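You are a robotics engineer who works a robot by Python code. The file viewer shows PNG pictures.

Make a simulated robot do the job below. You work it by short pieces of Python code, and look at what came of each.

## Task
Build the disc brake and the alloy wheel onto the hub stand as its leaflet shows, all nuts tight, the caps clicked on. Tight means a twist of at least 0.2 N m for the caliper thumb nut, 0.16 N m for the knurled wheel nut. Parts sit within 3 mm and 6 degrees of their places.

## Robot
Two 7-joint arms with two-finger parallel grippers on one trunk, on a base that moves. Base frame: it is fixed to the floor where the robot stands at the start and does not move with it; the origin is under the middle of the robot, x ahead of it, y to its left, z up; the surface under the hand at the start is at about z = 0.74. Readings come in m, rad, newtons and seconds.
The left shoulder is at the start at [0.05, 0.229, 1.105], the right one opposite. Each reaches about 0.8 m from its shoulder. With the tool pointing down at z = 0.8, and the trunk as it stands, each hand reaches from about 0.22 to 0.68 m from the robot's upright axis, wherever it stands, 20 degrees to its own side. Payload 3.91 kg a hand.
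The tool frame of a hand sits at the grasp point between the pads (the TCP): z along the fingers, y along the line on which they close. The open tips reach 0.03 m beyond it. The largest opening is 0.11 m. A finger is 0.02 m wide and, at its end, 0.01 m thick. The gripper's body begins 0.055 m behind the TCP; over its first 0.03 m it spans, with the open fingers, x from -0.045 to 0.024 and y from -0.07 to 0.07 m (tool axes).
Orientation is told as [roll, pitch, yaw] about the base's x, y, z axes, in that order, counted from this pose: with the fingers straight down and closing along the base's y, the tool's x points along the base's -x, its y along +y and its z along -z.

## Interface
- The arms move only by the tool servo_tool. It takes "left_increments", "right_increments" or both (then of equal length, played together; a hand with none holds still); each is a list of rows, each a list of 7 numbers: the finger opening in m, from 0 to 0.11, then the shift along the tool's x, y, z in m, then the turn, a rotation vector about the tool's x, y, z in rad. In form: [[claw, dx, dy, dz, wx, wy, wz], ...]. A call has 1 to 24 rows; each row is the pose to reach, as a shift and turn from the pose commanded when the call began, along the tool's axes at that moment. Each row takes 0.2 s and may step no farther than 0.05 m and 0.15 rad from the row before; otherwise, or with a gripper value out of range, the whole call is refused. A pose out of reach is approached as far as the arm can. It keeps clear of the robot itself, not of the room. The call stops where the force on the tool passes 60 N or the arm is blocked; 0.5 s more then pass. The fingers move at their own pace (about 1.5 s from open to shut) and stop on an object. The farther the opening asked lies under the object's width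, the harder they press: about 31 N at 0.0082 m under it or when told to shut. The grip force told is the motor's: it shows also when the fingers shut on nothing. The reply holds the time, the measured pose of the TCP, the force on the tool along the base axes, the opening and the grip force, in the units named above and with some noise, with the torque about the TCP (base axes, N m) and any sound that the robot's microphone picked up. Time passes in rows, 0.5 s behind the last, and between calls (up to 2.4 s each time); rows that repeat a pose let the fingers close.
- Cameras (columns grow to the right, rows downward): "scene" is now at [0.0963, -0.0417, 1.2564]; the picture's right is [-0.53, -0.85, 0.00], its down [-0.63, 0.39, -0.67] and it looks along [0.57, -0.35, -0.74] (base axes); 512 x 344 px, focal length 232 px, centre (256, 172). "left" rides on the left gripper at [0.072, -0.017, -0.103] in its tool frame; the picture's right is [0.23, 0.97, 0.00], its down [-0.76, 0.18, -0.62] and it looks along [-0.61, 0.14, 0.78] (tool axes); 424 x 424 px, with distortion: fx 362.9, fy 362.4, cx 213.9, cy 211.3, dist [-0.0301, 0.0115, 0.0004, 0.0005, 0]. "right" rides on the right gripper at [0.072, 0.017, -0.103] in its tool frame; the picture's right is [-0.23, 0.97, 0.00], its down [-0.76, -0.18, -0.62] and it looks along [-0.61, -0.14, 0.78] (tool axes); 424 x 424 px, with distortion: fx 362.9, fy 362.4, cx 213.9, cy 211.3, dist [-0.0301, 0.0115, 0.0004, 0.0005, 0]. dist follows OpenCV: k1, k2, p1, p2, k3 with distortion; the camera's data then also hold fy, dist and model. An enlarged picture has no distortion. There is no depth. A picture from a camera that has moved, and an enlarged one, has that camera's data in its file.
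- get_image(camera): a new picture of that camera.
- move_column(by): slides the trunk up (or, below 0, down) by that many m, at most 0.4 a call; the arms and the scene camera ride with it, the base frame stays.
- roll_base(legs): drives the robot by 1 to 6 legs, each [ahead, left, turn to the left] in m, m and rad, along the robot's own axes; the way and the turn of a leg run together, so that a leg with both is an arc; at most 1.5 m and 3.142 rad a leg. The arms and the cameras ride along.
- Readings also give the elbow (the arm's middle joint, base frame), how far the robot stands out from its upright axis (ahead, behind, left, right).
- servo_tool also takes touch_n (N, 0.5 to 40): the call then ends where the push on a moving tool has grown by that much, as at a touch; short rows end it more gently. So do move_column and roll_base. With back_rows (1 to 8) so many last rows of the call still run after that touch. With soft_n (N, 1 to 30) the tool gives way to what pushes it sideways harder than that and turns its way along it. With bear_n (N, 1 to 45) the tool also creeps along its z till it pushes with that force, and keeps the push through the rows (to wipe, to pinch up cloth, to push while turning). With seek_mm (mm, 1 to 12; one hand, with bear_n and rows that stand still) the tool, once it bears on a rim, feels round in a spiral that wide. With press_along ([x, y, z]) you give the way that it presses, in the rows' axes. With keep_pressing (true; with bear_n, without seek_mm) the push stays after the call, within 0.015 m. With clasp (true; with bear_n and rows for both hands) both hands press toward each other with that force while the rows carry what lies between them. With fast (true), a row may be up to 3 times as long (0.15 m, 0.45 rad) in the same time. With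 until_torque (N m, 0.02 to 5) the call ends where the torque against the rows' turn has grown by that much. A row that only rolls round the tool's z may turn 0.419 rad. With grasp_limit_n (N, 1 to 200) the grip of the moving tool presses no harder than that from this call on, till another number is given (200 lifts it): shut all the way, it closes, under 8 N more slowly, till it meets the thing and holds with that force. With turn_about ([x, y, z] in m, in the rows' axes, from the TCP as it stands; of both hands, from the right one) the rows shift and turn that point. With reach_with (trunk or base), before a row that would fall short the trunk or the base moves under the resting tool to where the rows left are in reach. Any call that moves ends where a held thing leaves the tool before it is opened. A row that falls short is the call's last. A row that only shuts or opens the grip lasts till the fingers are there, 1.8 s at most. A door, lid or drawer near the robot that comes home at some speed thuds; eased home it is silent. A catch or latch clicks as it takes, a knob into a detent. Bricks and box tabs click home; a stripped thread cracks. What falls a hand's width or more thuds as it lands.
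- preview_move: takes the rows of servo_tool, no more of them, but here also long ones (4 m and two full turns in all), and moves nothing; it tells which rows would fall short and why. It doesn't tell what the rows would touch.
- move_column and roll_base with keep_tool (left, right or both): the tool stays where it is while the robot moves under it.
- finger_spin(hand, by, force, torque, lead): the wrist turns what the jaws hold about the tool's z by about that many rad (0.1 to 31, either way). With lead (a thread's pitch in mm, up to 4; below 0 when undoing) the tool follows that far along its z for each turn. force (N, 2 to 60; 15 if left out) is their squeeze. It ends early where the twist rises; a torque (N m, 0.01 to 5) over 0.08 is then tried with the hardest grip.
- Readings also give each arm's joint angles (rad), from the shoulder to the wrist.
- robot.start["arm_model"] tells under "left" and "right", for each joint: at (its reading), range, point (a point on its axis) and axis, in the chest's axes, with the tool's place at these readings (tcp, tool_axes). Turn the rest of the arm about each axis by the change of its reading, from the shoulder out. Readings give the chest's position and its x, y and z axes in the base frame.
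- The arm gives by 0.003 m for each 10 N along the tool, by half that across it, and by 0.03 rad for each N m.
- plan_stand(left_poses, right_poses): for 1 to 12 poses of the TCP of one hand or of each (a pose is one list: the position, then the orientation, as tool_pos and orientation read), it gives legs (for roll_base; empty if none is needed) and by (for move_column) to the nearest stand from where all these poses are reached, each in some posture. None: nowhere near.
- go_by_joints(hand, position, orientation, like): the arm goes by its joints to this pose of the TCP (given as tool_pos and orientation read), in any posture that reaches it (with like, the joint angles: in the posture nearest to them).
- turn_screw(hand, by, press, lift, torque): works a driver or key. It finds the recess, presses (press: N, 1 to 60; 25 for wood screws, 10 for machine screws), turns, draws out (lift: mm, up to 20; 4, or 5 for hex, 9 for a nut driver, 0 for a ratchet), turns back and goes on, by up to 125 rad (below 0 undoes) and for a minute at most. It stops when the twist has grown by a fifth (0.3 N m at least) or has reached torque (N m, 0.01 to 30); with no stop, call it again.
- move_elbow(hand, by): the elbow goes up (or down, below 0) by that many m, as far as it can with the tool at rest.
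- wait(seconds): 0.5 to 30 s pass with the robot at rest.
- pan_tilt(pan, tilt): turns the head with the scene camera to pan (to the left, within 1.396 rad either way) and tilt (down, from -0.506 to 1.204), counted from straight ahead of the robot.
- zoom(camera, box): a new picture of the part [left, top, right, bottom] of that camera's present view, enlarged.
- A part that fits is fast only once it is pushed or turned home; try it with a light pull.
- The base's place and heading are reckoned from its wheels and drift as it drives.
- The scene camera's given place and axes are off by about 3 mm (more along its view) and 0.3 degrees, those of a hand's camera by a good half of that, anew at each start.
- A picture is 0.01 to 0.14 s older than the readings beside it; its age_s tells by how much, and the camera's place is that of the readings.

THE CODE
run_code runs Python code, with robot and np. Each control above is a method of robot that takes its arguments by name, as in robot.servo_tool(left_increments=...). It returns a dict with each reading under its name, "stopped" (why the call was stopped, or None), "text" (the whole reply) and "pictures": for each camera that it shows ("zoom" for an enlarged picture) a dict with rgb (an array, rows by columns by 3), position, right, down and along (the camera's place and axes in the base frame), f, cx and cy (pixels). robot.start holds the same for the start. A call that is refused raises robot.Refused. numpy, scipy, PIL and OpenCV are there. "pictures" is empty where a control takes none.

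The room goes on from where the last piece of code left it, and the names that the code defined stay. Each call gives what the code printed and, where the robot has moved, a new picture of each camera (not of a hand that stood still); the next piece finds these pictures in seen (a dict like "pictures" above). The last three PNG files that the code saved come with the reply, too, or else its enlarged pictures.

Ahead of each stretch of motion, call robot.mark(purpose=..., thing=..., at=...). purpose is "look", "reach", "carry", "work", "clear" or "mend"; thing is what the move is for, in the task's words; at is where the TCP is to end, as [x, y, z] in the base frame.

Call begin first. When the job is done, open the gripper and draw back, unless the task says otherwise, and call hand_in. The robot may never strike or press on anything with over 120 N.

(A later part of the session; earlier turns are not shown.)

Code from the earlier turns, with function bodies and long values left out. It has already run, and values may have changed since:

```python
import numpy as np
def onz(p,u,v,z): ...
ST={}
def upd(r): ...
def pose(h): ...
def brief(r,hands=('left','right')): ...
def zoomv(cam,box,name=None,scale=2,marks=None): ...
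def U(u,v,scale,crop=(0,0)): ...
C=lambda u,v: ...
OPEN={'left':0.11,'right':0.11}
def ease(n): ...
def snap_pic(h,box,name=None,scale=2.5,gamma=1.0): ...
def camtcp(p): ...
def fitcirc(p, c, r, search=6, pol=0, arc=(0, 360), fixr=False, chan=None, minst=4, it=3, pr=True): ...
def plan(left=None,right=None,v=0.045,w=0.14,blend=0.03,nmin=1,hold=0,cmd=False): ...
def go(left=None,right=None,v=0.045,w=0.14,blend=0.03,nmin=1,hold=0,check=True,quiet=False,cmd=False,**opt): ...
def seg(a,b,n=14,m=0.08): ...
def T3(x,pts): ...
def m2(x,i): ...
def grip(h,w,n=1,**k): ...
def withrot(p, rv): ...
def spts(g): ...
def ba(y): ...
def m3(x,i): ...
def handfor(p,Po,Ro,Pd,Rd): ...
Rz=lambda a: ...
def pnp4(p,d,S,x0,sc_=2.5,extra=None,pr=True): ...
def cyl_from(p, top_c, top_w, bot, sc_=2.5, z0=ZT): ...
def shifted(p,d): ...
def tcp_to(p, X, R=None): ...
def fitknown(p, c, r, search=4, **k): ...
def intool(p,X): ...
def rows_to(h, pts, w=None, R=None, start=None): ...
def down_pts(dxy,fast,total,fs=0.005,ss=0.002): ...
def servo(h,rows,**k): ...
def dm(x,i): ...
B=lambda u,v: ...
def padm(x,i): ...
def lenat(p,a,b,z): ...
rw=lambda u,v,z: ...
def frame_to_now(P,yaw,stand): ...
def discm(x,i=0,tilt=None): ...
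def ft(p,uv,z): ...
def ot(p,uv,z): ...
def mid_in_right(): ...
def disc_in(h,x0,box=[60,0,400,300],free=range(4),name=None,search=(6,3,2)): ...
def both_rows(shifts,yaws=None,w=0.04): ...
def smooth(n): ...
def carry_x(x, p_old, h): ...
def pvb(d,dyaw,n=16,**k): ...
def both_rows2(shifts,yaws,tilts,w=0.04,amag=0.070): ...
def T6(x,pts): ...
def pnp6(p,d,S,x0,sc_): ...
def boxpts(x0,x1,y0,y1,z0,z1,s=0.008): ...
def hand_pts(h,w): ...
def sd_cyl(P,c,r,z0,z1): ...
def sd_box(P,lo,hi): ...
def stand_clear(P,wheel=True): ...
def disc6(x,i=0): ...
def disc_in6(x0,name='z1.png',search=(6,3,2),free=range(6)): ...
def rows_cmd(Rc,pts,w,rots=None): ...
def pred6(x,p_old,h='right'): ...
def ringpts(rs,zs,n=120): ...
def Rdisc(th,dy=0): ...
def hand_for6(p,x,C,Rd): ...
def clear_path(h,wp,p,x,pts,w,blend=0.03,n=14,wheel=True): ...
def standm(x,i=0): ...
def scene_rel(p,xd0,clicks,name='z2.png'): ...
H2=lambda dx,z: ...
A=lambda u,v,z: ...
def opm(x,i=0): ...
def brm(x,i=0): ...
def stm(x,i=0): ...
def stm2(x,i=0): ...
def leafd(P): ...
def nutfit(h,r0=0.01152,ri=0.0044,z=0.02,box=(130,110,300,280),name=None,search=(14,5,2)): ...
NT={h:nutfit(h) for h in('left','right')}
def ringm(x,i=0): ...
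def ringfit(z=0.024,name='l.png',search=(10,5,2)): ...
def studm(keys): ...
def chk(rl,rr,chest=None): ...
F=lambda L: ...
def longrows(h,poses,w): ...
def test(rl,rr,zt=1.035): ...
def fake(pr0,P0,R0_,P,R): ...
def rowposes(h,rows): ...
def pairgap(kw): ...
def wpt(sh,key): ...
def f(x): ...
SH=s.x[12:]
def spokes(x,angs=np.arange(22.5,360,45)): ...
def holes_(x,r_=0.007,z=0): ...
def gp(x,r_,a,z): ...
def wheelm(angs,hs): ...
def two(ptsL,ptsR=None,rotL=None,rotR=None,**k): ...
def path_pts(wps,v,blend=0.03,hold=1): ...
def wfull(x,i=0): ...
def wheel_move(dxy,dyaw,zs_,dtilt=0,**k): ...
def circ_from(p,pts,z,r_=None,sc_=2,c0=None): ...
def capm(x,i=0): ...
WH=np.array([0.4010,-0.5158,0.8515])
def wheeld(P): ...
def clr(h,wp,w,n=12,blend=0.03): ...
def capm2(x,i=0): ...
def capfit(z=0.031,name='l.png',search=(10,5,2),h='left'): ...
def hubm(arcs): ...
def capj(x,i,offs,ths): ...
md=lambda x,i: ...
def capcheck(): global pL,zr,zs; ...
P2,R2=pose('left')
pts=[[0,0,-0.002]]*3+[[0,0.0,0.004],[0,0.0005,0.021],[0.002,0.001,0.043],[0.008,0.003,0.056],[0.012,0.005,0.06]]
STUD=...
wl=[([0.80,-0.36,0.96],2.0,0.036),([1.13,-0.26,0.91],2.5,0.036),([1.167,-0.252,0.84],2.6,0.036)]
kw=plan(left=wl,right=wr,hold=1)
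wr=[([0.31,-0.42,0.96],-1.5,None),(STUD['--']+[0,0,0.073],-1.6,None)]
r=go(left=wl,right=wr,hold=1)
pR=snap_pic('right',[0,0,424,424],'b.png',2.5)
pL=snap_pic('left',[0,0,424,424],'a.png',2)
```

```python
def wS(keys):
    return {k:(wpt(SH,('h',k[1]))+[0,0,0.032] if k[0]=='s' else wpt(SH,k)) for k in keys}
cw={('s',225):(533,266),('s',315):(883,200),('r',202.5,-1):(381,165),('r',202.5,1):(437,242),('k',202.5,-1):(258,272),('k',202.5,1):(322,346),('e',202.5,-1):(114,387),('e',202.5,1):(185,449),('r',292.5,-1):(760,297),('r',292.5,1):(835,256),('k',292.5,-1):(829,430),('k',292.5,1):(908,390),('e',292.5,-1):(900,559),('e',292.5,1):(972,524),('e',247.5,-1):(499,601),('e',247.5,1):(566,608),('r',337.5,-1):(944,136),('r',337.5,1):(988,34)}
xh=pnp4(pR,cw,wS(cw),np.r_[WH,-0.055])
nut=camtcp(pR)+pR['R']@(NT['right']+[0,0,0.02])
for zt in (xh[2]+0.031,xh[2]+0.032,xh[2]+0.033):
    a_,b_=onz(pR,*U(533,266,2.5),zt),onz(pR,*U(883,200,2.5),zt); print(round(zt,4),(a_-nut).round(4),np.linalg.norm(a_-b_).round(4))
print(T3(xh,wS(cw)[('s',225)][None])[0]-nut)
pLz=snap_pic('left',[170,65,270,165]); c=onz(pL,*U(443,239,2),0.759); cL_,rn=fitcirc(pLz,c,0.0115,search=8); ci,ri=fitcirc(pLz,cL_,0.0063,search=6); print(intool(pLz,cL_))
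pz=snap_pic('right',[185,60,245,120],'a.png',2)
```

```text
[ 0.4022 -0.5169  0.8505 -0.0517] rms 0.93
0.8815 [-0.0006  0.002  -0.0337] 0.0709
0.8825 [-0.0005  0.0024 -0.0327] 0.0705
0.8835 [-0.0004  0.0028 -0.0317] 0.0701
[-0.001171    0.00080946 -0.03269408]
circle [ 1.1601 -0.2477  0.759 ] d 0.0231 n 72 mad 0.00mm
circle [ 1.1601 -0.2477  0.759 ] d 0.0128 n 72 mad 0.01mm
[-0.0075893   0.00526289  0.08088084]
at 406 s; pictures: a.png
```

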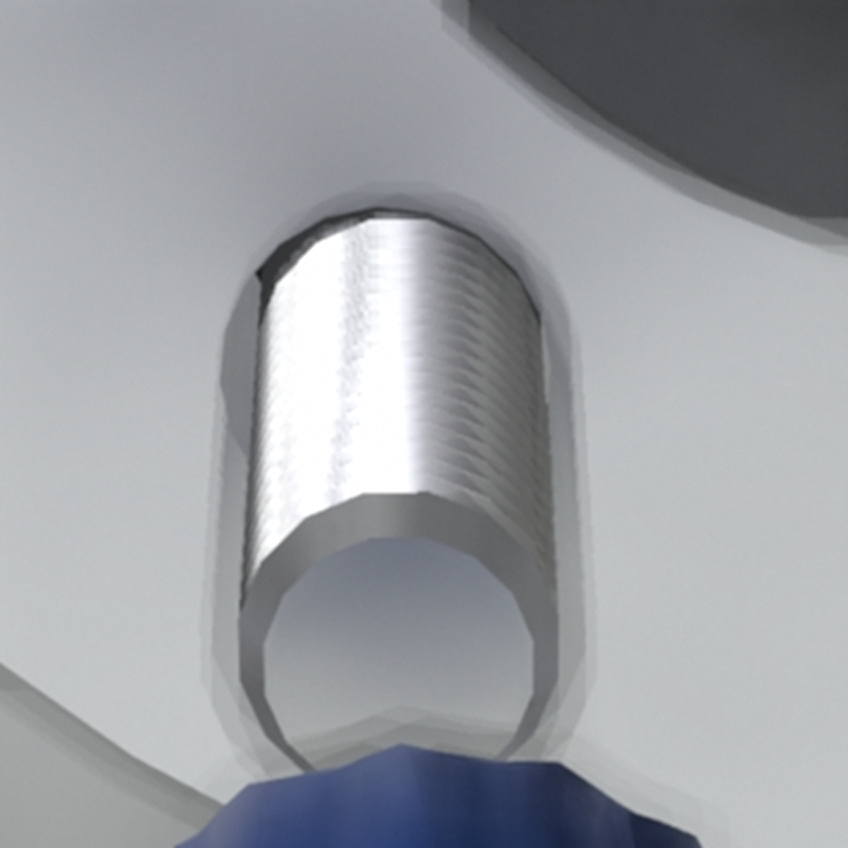

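```python
sA=onz(pz,*U(398,668,2),0.882); d=sA-nut; print(d)
sB=onz(pR,*U(883,200,2.5),0.882); offB=sA-sB
PR,_=pose('right'); TL=tcp_to(pLz,np.r_[cL_[:2],0.7815])
r=go(left=[(TL+[0,0,0.03],None,0.036),(TL,None,0.036)],right=[(PR+[d[0],d[1],-0.012],None,None),(PR+d+[0,0,0.003],None,None)],v=0.014,blend=0.01,hold=1)
o=nutfit('left',r0=0.01152,ri=0.0064,z=0.022)
pR2=snap_pic('right',[0,0,424,424],'b.png',2.5)
zs=zoomv('scene',[305,95,355,145],'c.png',2)
```

```text
[-0.00069979  0.00083193 -0.0332147 ]
t 407.6 stopped: None
  left p [ 1.1604 -0.2491  0.7818] o [ 0.    -0.006  2.604] F [0.0, 0.5, 0.0] T [0.03, -0.01, 0.03] w 0.0356 gf 0.0 q [ 1.63  1.99 -2.04  1.67 -1.64  1.16  0.85]
  right p [ 0.3635 -0.5483  0.9245] o [ 1.000e-03 -5.000e-03 -1.595e+00] F [-0.3, -0.2, -0.2] T [-0.01, -0.02, 0.02] w 0.0233 gf 26.6 q [ 1.53  0.35 -1.47  1.07 -1.64  1.63 -2.52]
  > left joints allow a turn about the tool's z of: [3.84, -2.094]
  > right joints allow a turn about the tool's z of: [5.585, -0.349]
fit n 144 mad px 0.18 [ 1.1598 -0.2482  0.7584]
left nut top from GC [ 0.0008 -0.0011  0.0225]
at 408 s; pictures: scene, right, left, l.png, b.png, c.png
```

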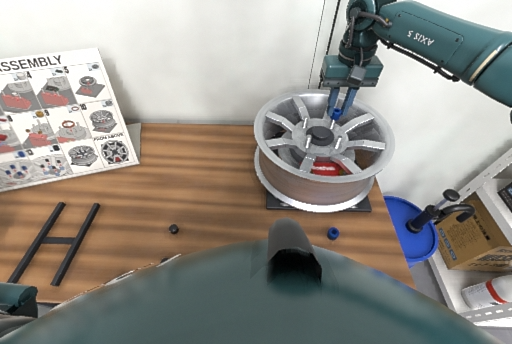

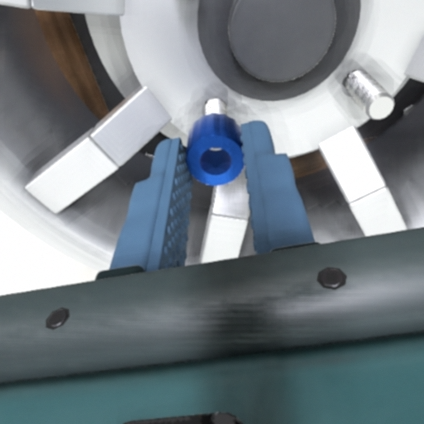

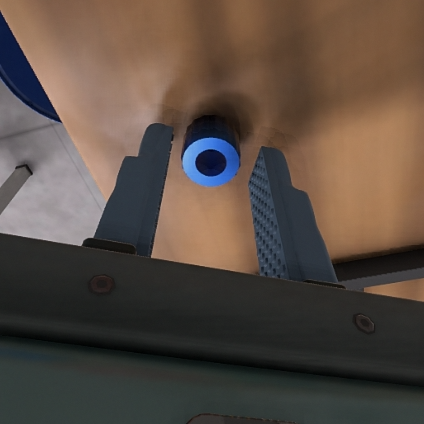

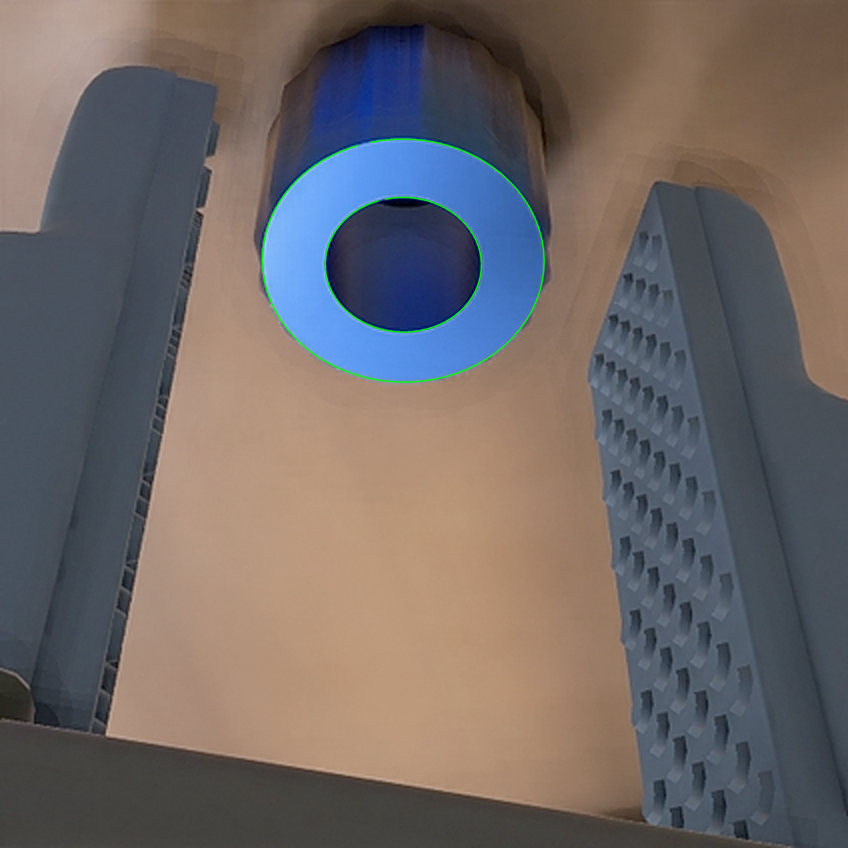

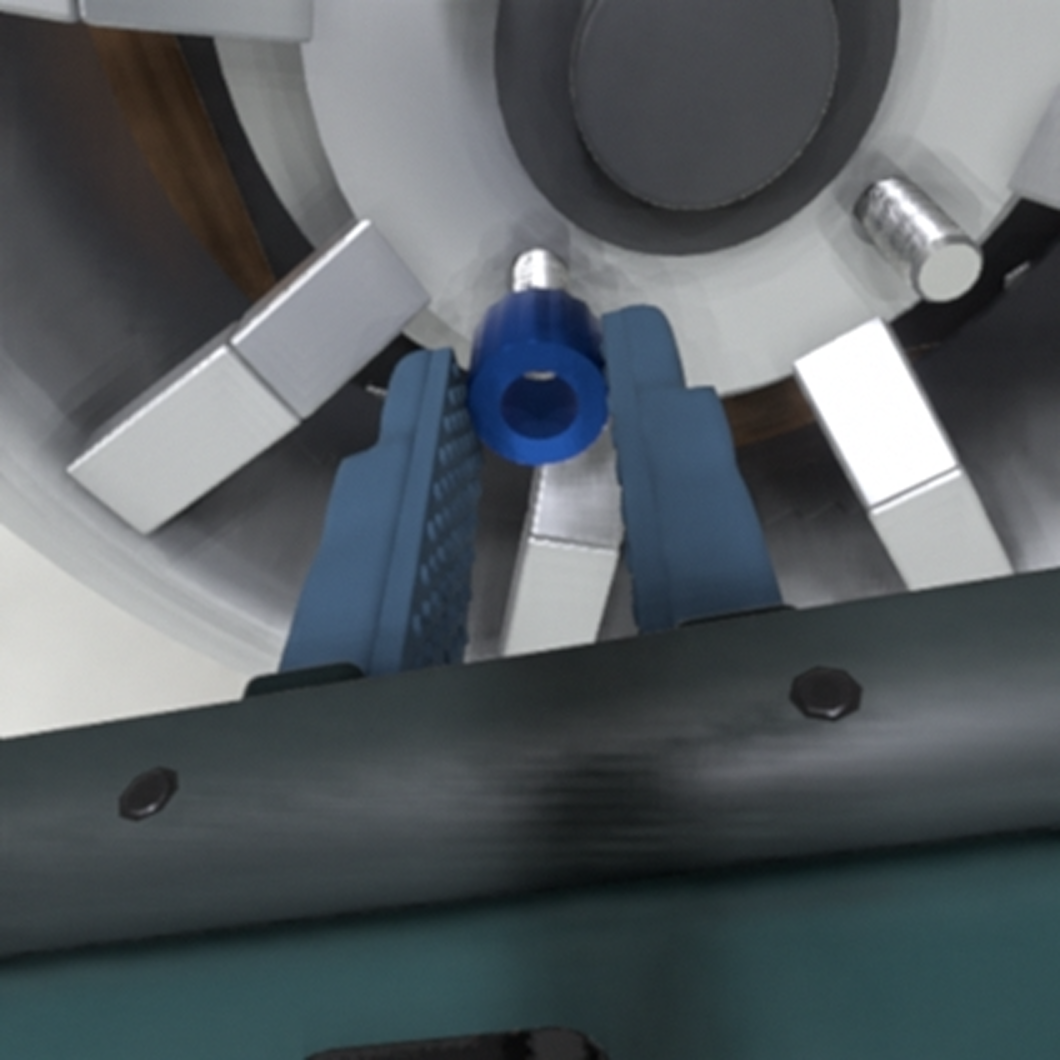

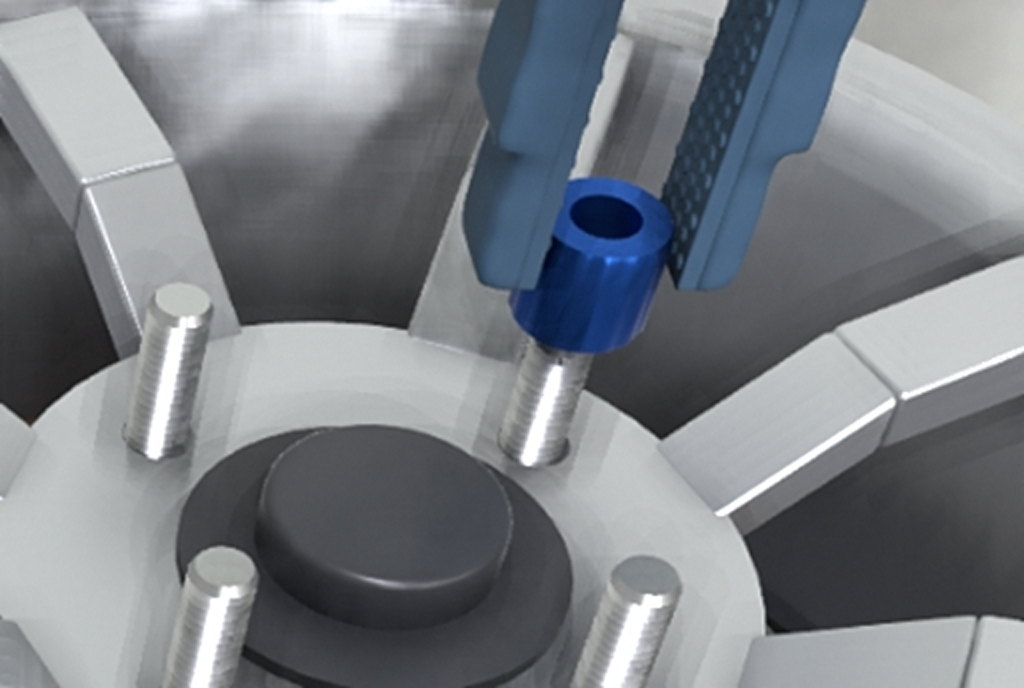

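```python
sB2=onz(pR2,*U(948,272,2.5),0.882); nut2=camtcp(pR2)+pR2['R']@(NT['right']+[0,0,0.02]); d=sB2+offB-nut2; print(d)
robot.mark(purpose="reach",thing="wheel nut",at=[float(a) for a in pose('left')[0]])
r=servo('left',[[0.036,0.0006,-0.001,0.0005,0,0,0]]+[[0.015,0.0006,-0.001,0.0005,0,0,0]]*4)
NT['left']=nutfit('left',r0=0.01152,ri=0.0064,z=0.022)
```

```text
[ 0.0001155 -0.0004421 -0.0004147]
t 408.8 stopped: None
  left p [ 1.1629 -0.2485  0.7804] o [ 0.    -0.005  2.605] F [1.4, -0.2, -0.2] T [-0.01, -0.01, 0.02] w 0.0239 gf 28.5 q [ 1.63  2.   -2.04  1.67 -1.63  1.16  0.84]
  > left joints allow a turn about the tool's z of: [3.84, -2.094]
fit n 144 mad px 0.23 [ 1.1609 -0.2479  0.7599]
left nut top from GC [ 0.0004 -0.0002  0.0215]
at 409 s; pictures: scene, left, l.png
```

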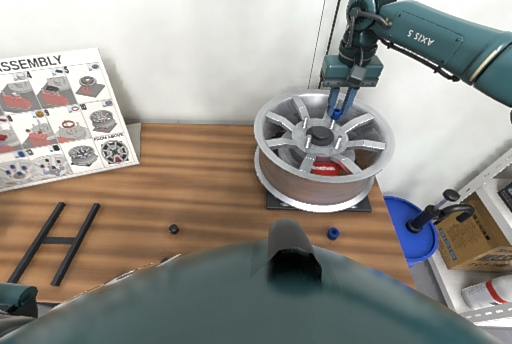

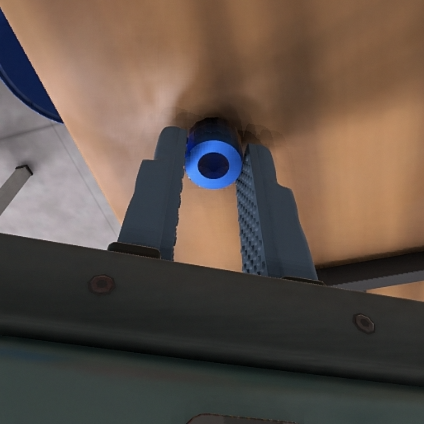

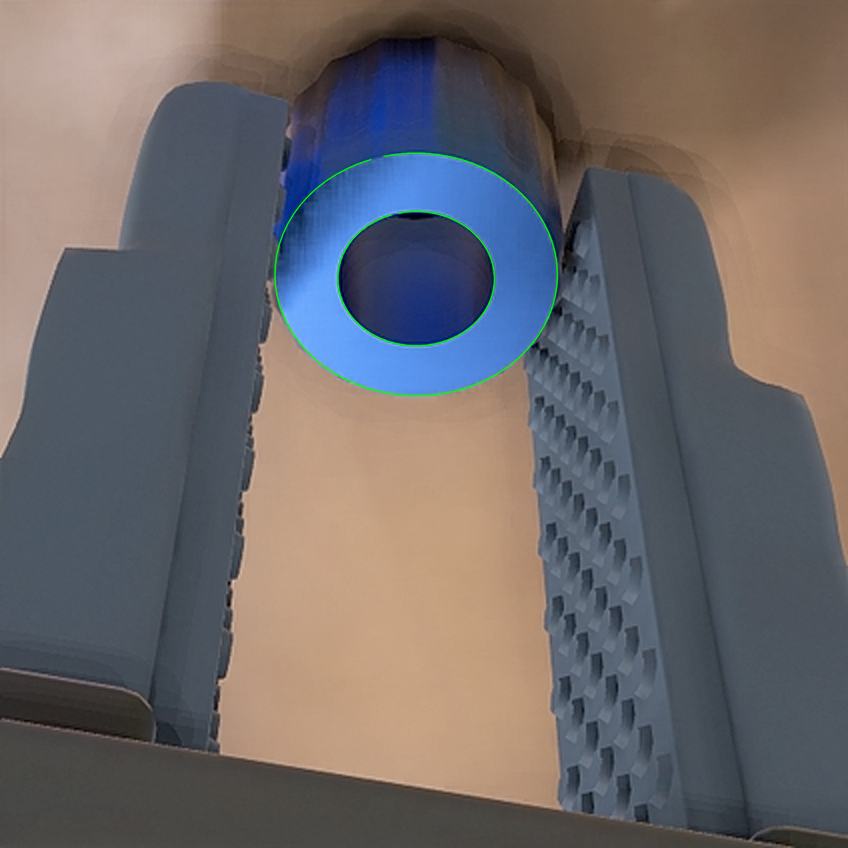

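```python
robot.mark(purpose="carry",thing="wheel nut",at=[0.3635,-0.5487,0.898])
P1,R1=pose('right')
zz=[0.001,0.0025,0.004,0.006,0.009,0.012,0.015,0.018,0.021,0.023,0.025,0.0265,0.028,0.0295,0.031,0.0325,0.034]
r=servo('right',rows_to('right',[[0.0001,-0.0003,-z] for z in zz]),touch_n=5)
print(np.array(r['right_tool_pos'])-P1)
o=nutfit('right',r0=0.01147,ri=0.0063,z=0.022)
zs=zoomv('scene',[305,95,355,145],'c.png',2)
```

```text
t 412.3 stopped: stopped in row 15 (right hand): the force on the tool changed by as much as was asked; the commanded pose now lies on the row's line, as far along as the tool got
  right p [ 0.3635 -0.549   0.9007] o [ 0.     0.003 -1.599] F [-0.5, 3.0, 0.7] T [0.0, 0.0, -0.01] w 0.0233 gf 26.0 q [ 1.49  0.35 -1.48  1.06 -1.66  1.59 -2.52]
  > right joints allow a turn about the tool's z of: [5.585, -0.349]
  > stopped in row 15 (right hand): the force on the tool changed by as much as was asked; the commanded pose now lies on the row's line, as far along as the tool got
[ 1.0e-04 -7.0e-04 -2.4e-02]
fit n 111 mad px 0.47 [ 0.3656 -0.5482  0.8763]
right nut top from GC [-0.0006  0.0001  0.022 ]
at 412 s; pictures: scene, right, r.png, c.png
```

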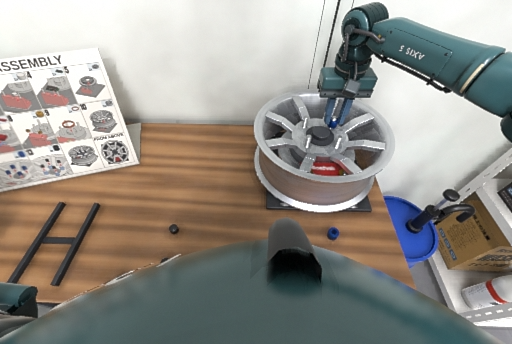

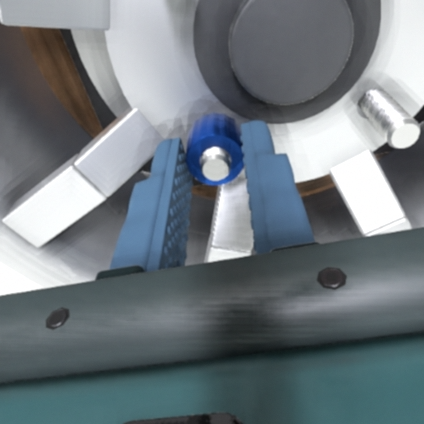

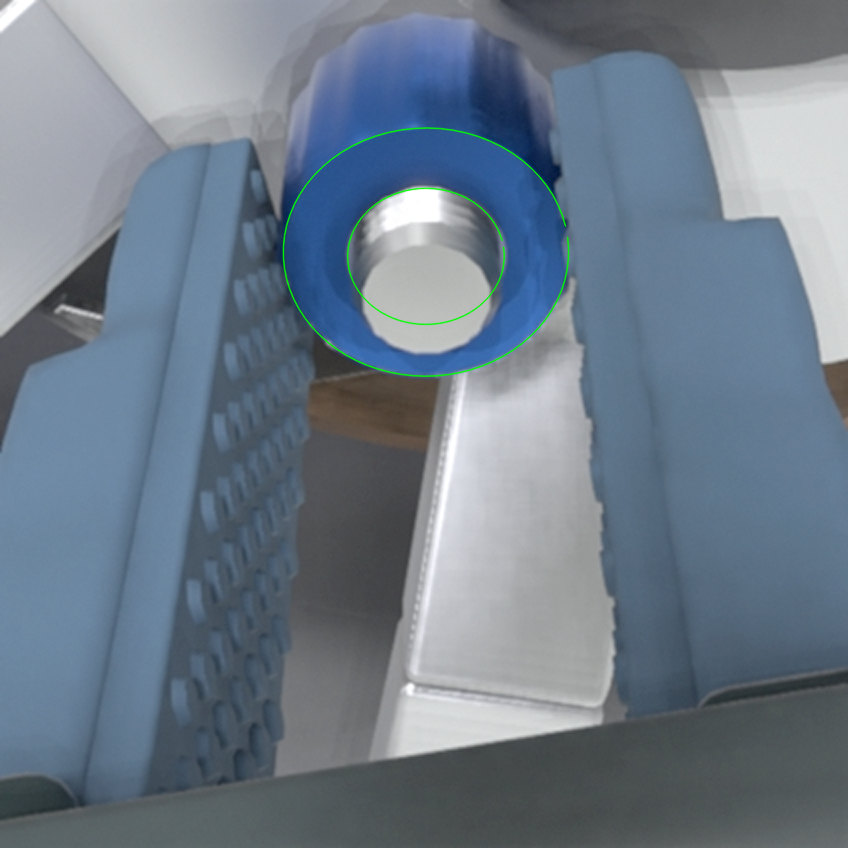

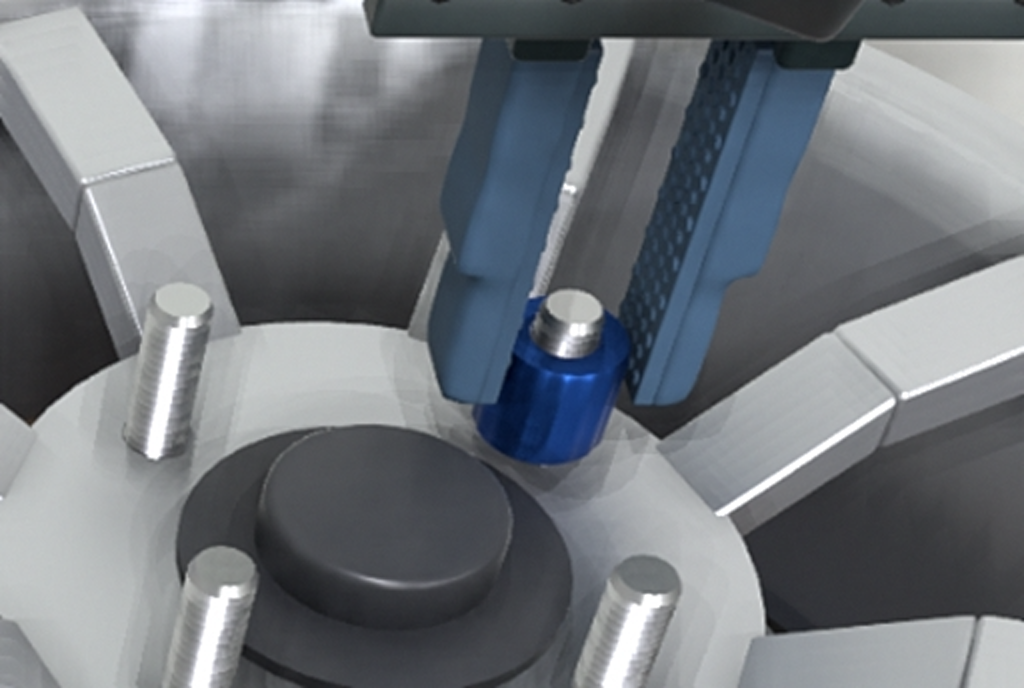

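```python
robot.mark(purpose="work",thing="wheel nut",at=[0.3635,-0.549,0.896])
r=upd(robot.finger_spin(hand='right',by=28,force=15,torque=0.23,lead=1.3)); brief(r,['right'])
o=nutfit('right',r0=0.01147,ri=0.0063,z=0.022)
zs=zoomv('scene',[305,95,355,145],'c.png',2)
```

```text
t 471.7 stopped: None
  right p [ 0.3633 -0.5483  0.9001] o [-0.008 -0.003 -0.565] F [-1.0, -0.4, 1.1] T [0.0, -0.02, 0.0] w 0.0575 gf 0.1 q [ 1.43  0.35 -1.37  1.08 -1.77  1.64  2.72]
  > fingers rolled: 17.802
  > strokes: 6
fit n 91 mad px 0.48 [ 0.3649 -0.5479  0.8712]
right nut top from GC [-0.0006 -0.0001  0.0259]
at 472 s; pictures: scene, right, r.png, c.png
```

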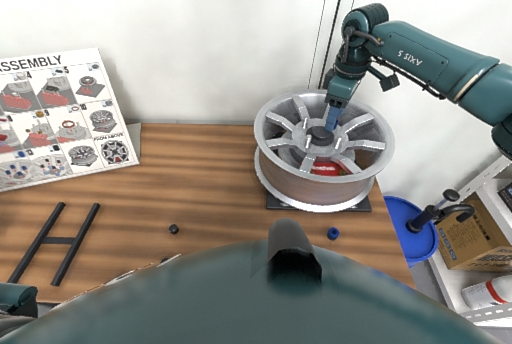

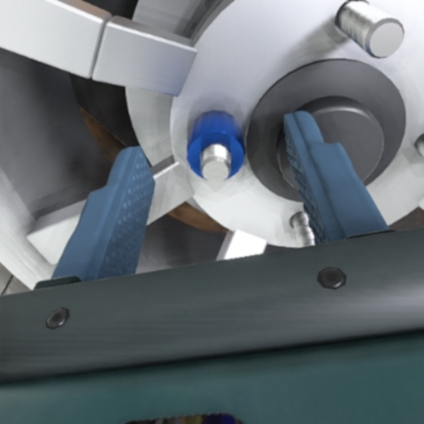

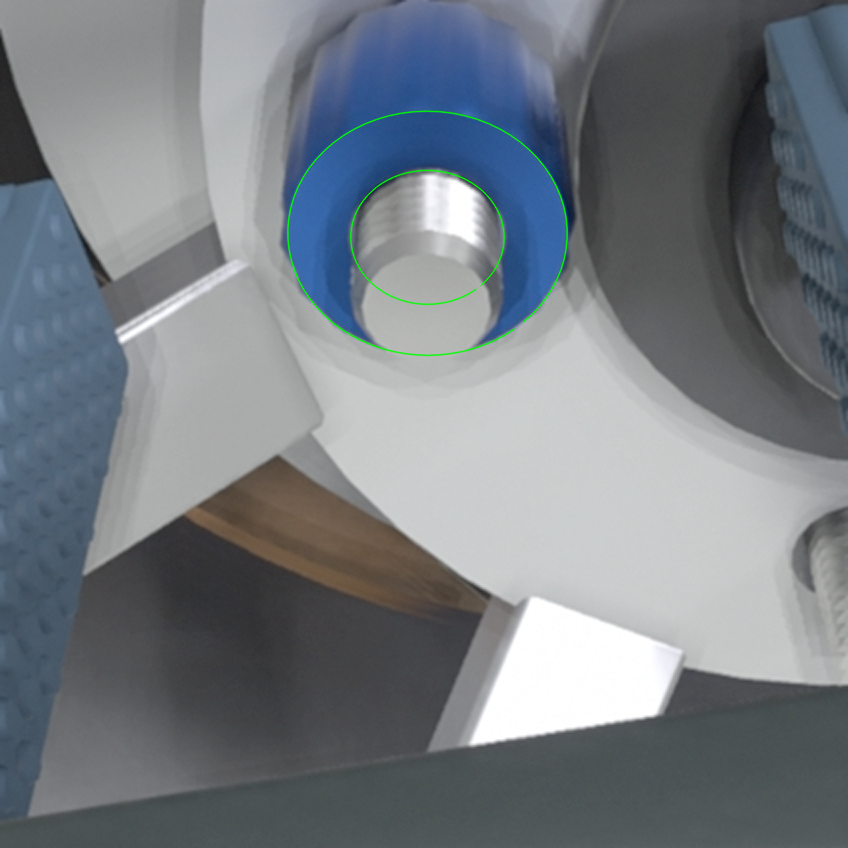

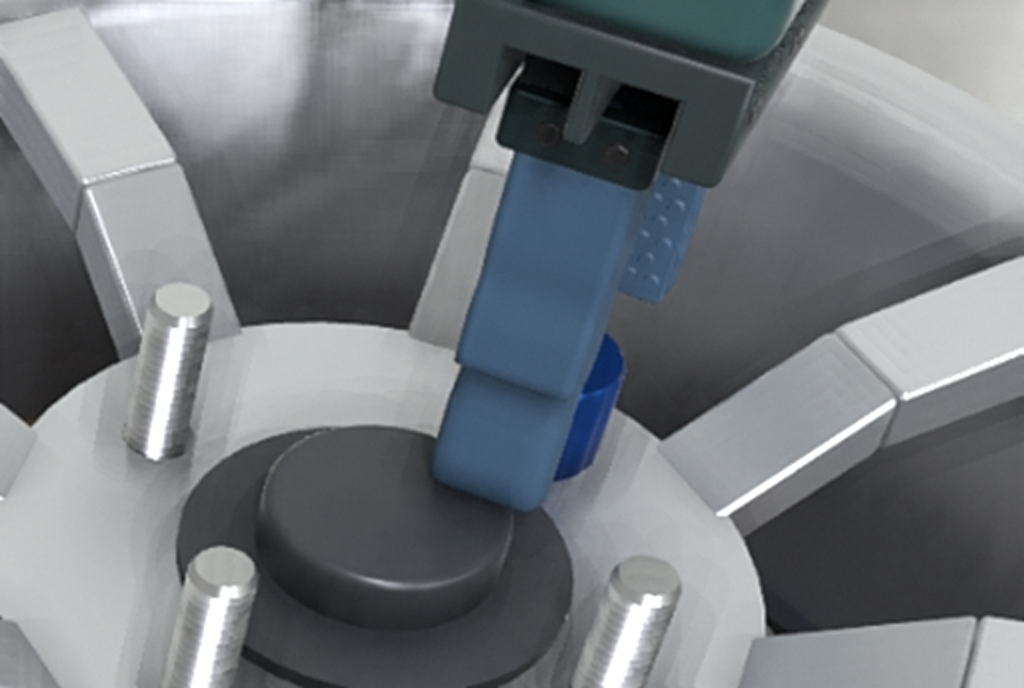

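```python
def roll_rows(w,ang,shift=(0,0,0),step=0.41,a0=0.0):
    n=max(1,int(np.ceil(abs(ang)/step)))
    while ease(n)[1]*step<abs(ang): n+=1
    return [[float(w)]+[float(s) for s in shift]+[0,0,float(a0+ang*t)] for t in ease(n)[0]]
robot.mark(purpose="mend",thing="wheel nut",at=[0.3635,-0.5485,0.897])
up_=(-0.0005,0,-0.002); dn_=(-0.0005,0,0.003)
rows=[[0.030]+list(up_)+[0,0,0]]+roll_rows(0.030,-4.4,up_)
rows+=[[0.030]+list(dn_)+[0,0,-4.4]]*2
print(len(rows),robot.preview_move(right_increments=rows)['text'])
r=servo('right',rows)
o=nutfit('right',r0=0.01147,ri=0.0063,z=0.023)
zs=zoomv('scene',[305,95,355,145],'c.png',2)
```

```text
16 every row is in reach
t 475.1 stopped: None
  right p [ 0.3636 -0.549   0.8964] o [ 0.008 -0.003 -2.447] F [0.1, 0.0, 0.8] T [0.01, -0.02, -0.02] w 0.0297 gf 0.1 q [ 1.49  0.35 -1.5   1.07 -1.66  1.57 -1.67]
  > right joints allow a turn about the tool's z of: [4.712, -1.222]
fit n 99 mad px 0.76 [ 0.3647 -0.5481  0.8737]
right nut top from GC [ 0.0012 -0.0004  0.0212]
at 475 s; pictures: scene, right, r.png, c.png
```

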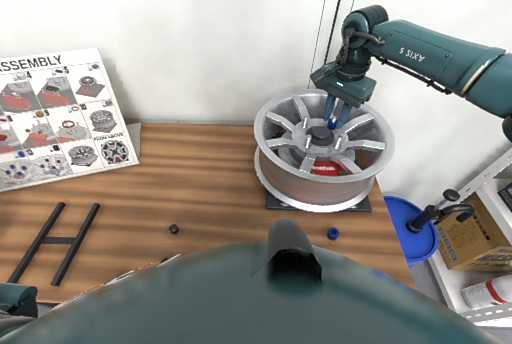

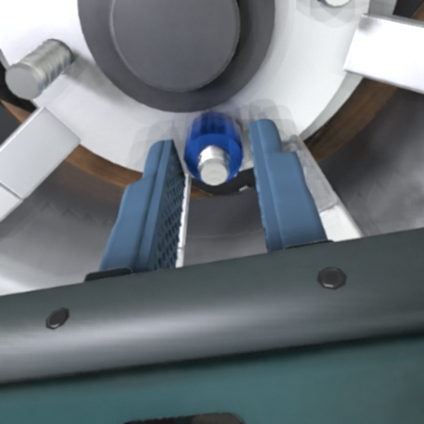

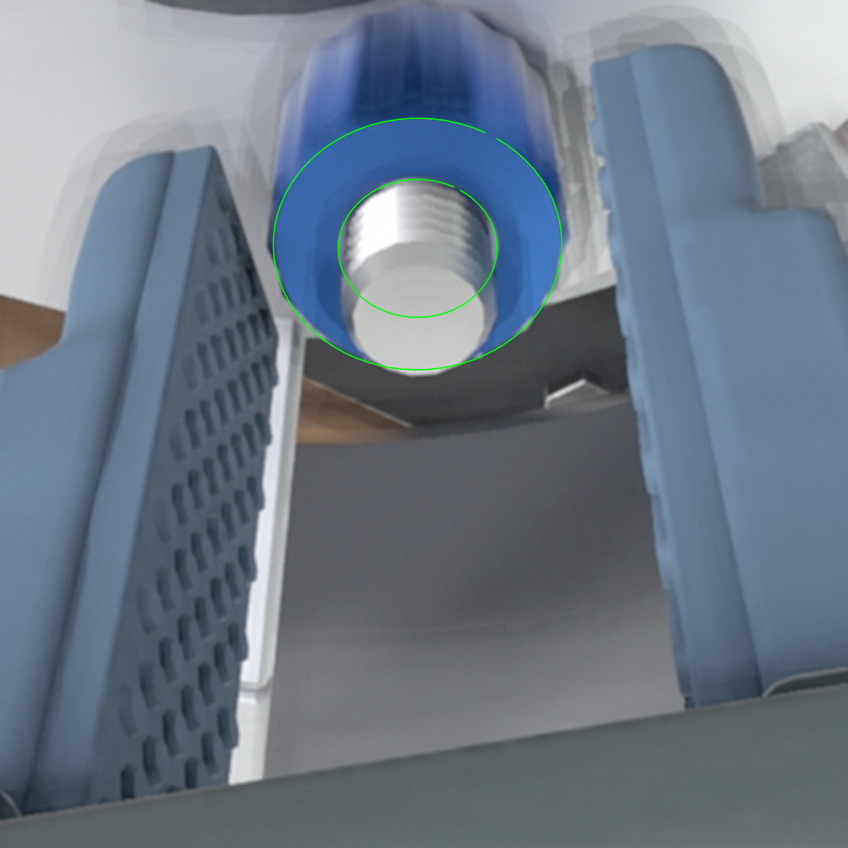

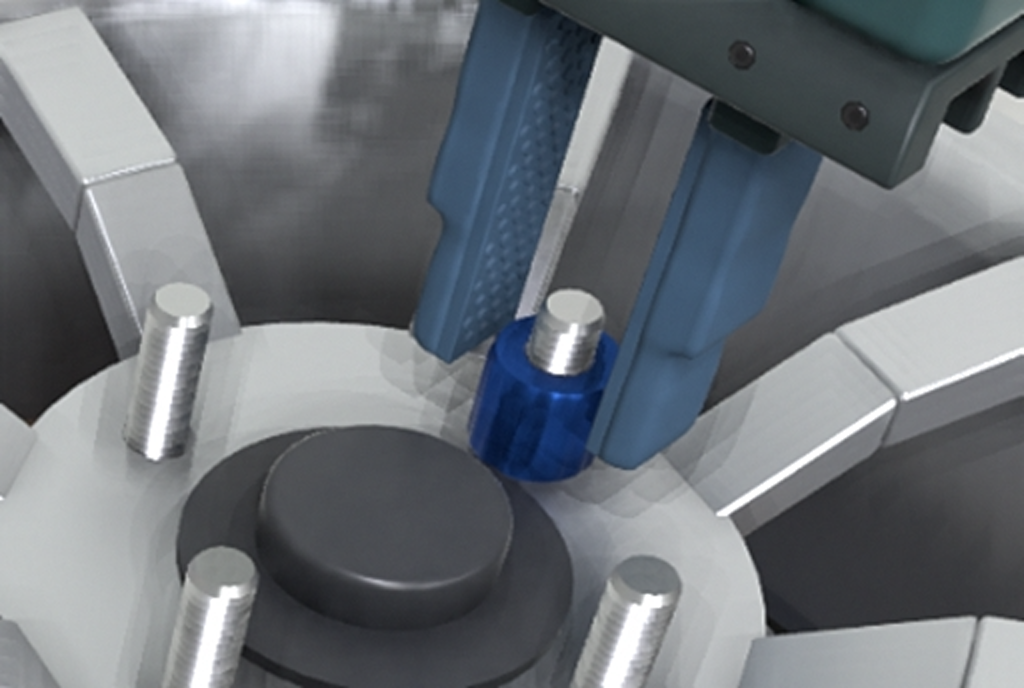

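```python
robot.mark(purpose="work",thing="wheel nut",at=[0.3635,-0.549,0.896])
y0=ST['right_orientation'][2]
rows=[[0.0165,0.0004,-0.0003,0,0,0,0]]*3+[[0.0165,0.0004,-0.0003,0,0,0,0.14*i] for i in range(1,22)]
r=servo('right',rows,until_torque=0.23)
print('turned',(y0-r['right_orientation'][2])%(2*np.pi))
zs=zoomv('scene',[305,95,355,145],'c.png',2)
```

```text
t 478.3 stopped: stopped in row 12 (right hand): the torque grew by the amount asked; the commanded pose is now the measured one
  right p [ 0.3648 -0.5488  0.897 ] o [0.004 0.004 2.712] F [0.8, 0.5, 0.5] T [0.03, -0.03, -0.17] w 0.0233 gf 28.9 q [ 1.48  0.35 -1.48  1.07 -1.68  1.58 -0.55]
  > right joints allow a turn about the tool's z of: [3.491, -2.443]
  > stopped in row 12 (right hand): the torque grew by the amount asked; the commanded pose is now the measured one
turned 1.1241853071795855
at 478 s; pictures: scene, right, c.png
```

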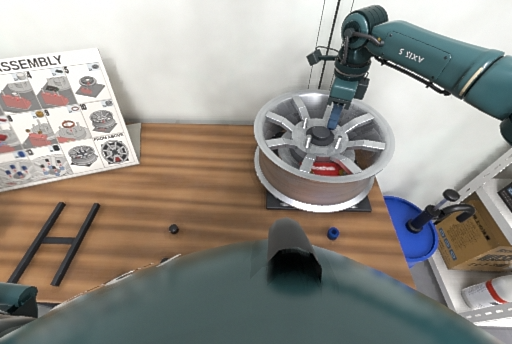

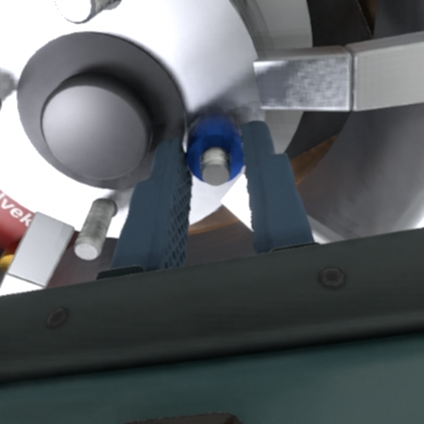

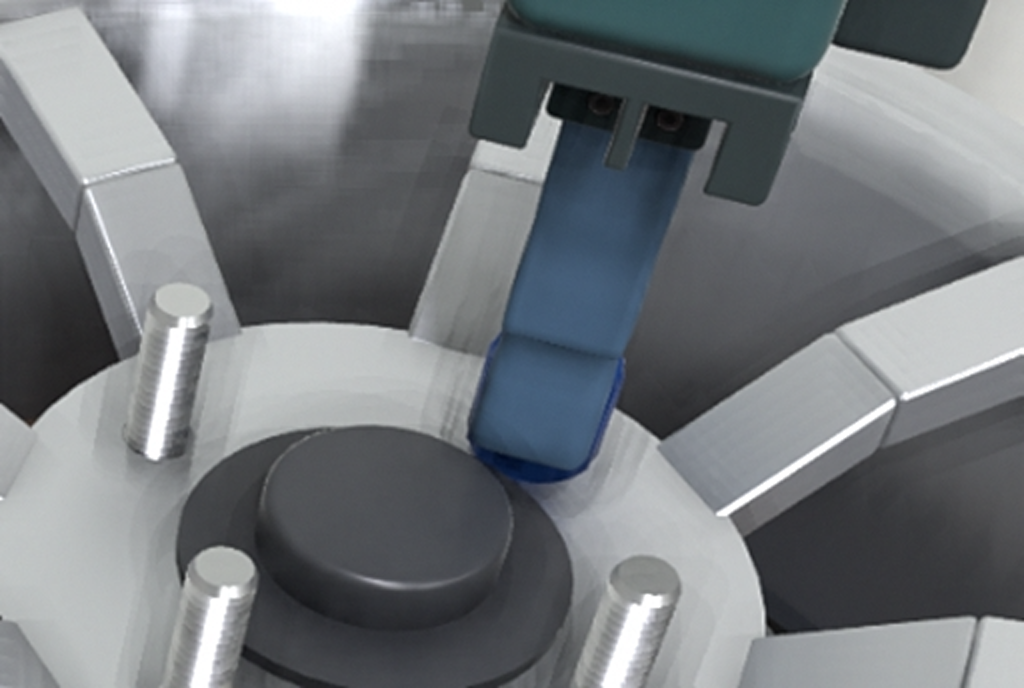

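```python
y0=ST['right_orientation'][2]
rows=[[0.0165,0,0,0,0,0,0.012*i] for i in range(1,21)]
r=servo('right',rows,until_torque=0.41)
print('turned',y0-r['right_orientation'][2])
```

```text
t 484.1 stopped: None
  right p [ 0.3648 -0.5487  0.897 ] o [5.000e-03 2.000e-03 2.492e+00] F [-2.3, -0.5, 1.6] T [-0.02, 0.04, 0.31] w 0.0235 gf 29.5 q [ 1.48  0.35 -1.47  1.07 -1.68  1.59 -0.33]
  > right joints allow a turn about the tool's z of: [3.316, -2.618]
turned 0.2200000000000002
at 484 s; pictures: scene, right
```

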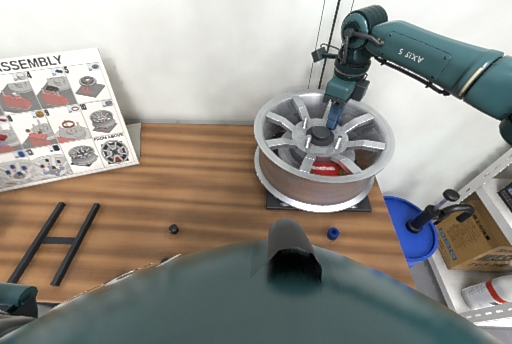

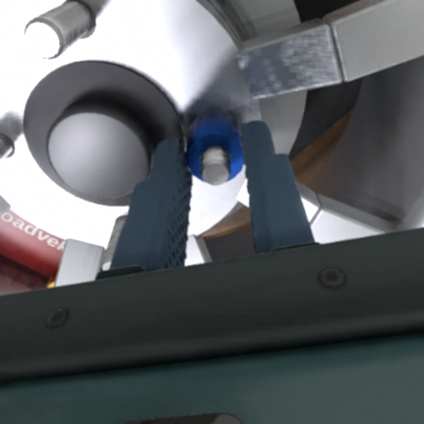

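```python
z=zoomv('scene',[0,135,80,195],'a.png',2); z=zoomv('scene',[0,45,140,195],'b.png',2)
```

```text
at 484 s; pictures: a.png, b.png
```

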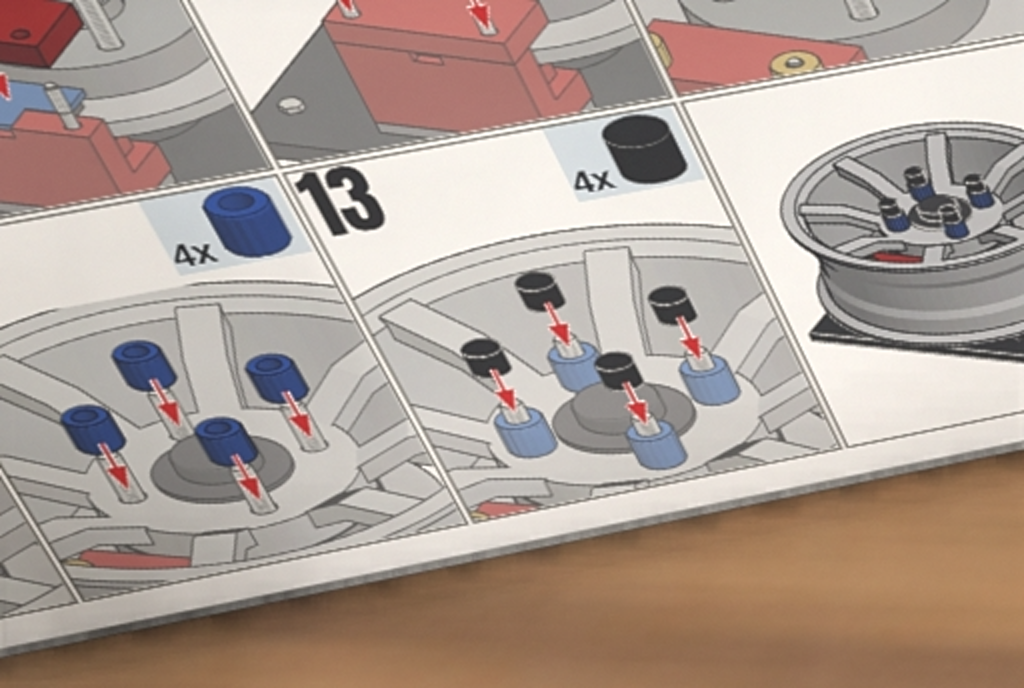

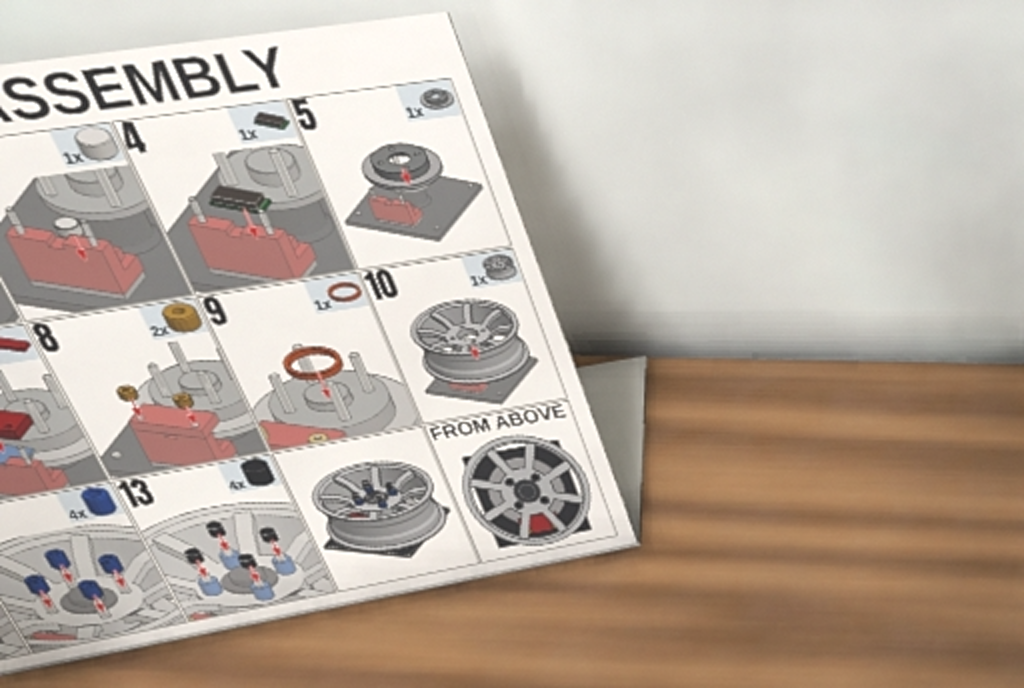

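```python
def go2(left=None,right=None,pre=None,**k):
    # as go, with some still rows first (to let the fingers open) per hand
    pre=pre or {}; opt={a:k.pop(a) for a in list(k) if a in('touch_n',)}
    kw=plan(left,right,**k)
    for h,(n,w) in pre.items(): kw[h+'_increments']=[[w,0,0,0,0,0,0]]*n+kw[h+'_increments']
    n=max(len(v) for v in kw.values()); assert n<=24,n
    for key in kw: kw[key]+=[kw[key][-1]]*(n-len(kw[key]))
    if len(kw)==2: g_=pairgap(kw); print('hands gap',g_[0].min(),'leaflet',g_[1].min()); assert g_[0].min()>0.03
    t=robot.preview_move(**kw)['text']; assert 'every row is in reach' in t,t
    r=upd(robot.servo_tool(**kw,**opt))
    for key,rows in kw.items(): OPEN[key.split('_')[0]]=rows[-1][0]
    brief(r,[key.split('_')[0] for key in kw]); return r
robot.mark(purpose="clear",thing="wheel nut",at=[0.365,-0.545,0.94])
r=servo('right',rows_to('right',[[0,0,0]]*2+[[0,0,0.006],[0,0,0.022],[0,0.002,0.038],[0,0.004,0.044]],w=0.030))
zs=zoomv('scene',[305,105,355,150],'c.png',2)
PL,_=pose('left')
wr=[([0.375,-0.43,0.945],3.55,0.036),([0.388,-0.295,0.935],4.6,0.036),([0.389,-0.296,0.85],4.765,0.036)]
wl=[(PL+[-0.003,0,0.07],2.605,None),([1.05,-0.29,0.93],2.6,None),([0.74,-0.39,0.955],2.6,None)]
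print(clr('right',wr,0.036))
robot.mark(purpose="reach",thing="wheel nut",at=[0.389,-0.30,0.783])
r=go2(left=wl,right=wr,hold=1)
pR=snap_pic('right',[0,0,424,424],'b.png',2.5)
```

```text
t 486.0 stopped: None
  right p [ 0.3656 -0.5446  0.9413] o [7.000e-03 2.000e-03 2.483e+00] F [-0.3, 0.1, -0.2] T [0.0, -0.01, -0.01] w 0.0309 gf 0.1 q [ 1.55  0.36 -1.44  1.1  -1.65  1.66 -0.3 ]
  > right joints allow a turn about the tool's z of: [3.316, -2.618]
[0.03, 0.031, 0.032, 0.033, 0.033, 0.033, 0.031, 0.029, 0.027, 0.039, 0.044, 0.038]
hands gap 0.244 leaflet 0.183
t 490.3 stopped: None
  left p [ 0.7372 -0.389   0.9557] o [-0.003  0.     2.598] F [0.0, 0.1, -0.4] T [-0.02, 0.0, 0.01] w 0.0239 gf 29.5 q [ 1.67  0.98 -1.56  2.1  -1.48  1.62  2.27]
  right p [ 0.3875 -0.2959  0.8485] o [ 0.002  0.    -1.522] F [0.0, 0.7, 0.0] T [0.0, 0.02, 0.0] w 0.0355 gf 0.1 q [ 1.32  0.79 -1.57  2.22 -1.82  1.54 -1.87]
  > left joints allow a turn about the tool's z of: [5.236, -0.698]
  > right joints allow a turn about the tool's z of: [5.061, -1.047]
at 490 s; pictures: scene, right, left, c.png, b.png
```

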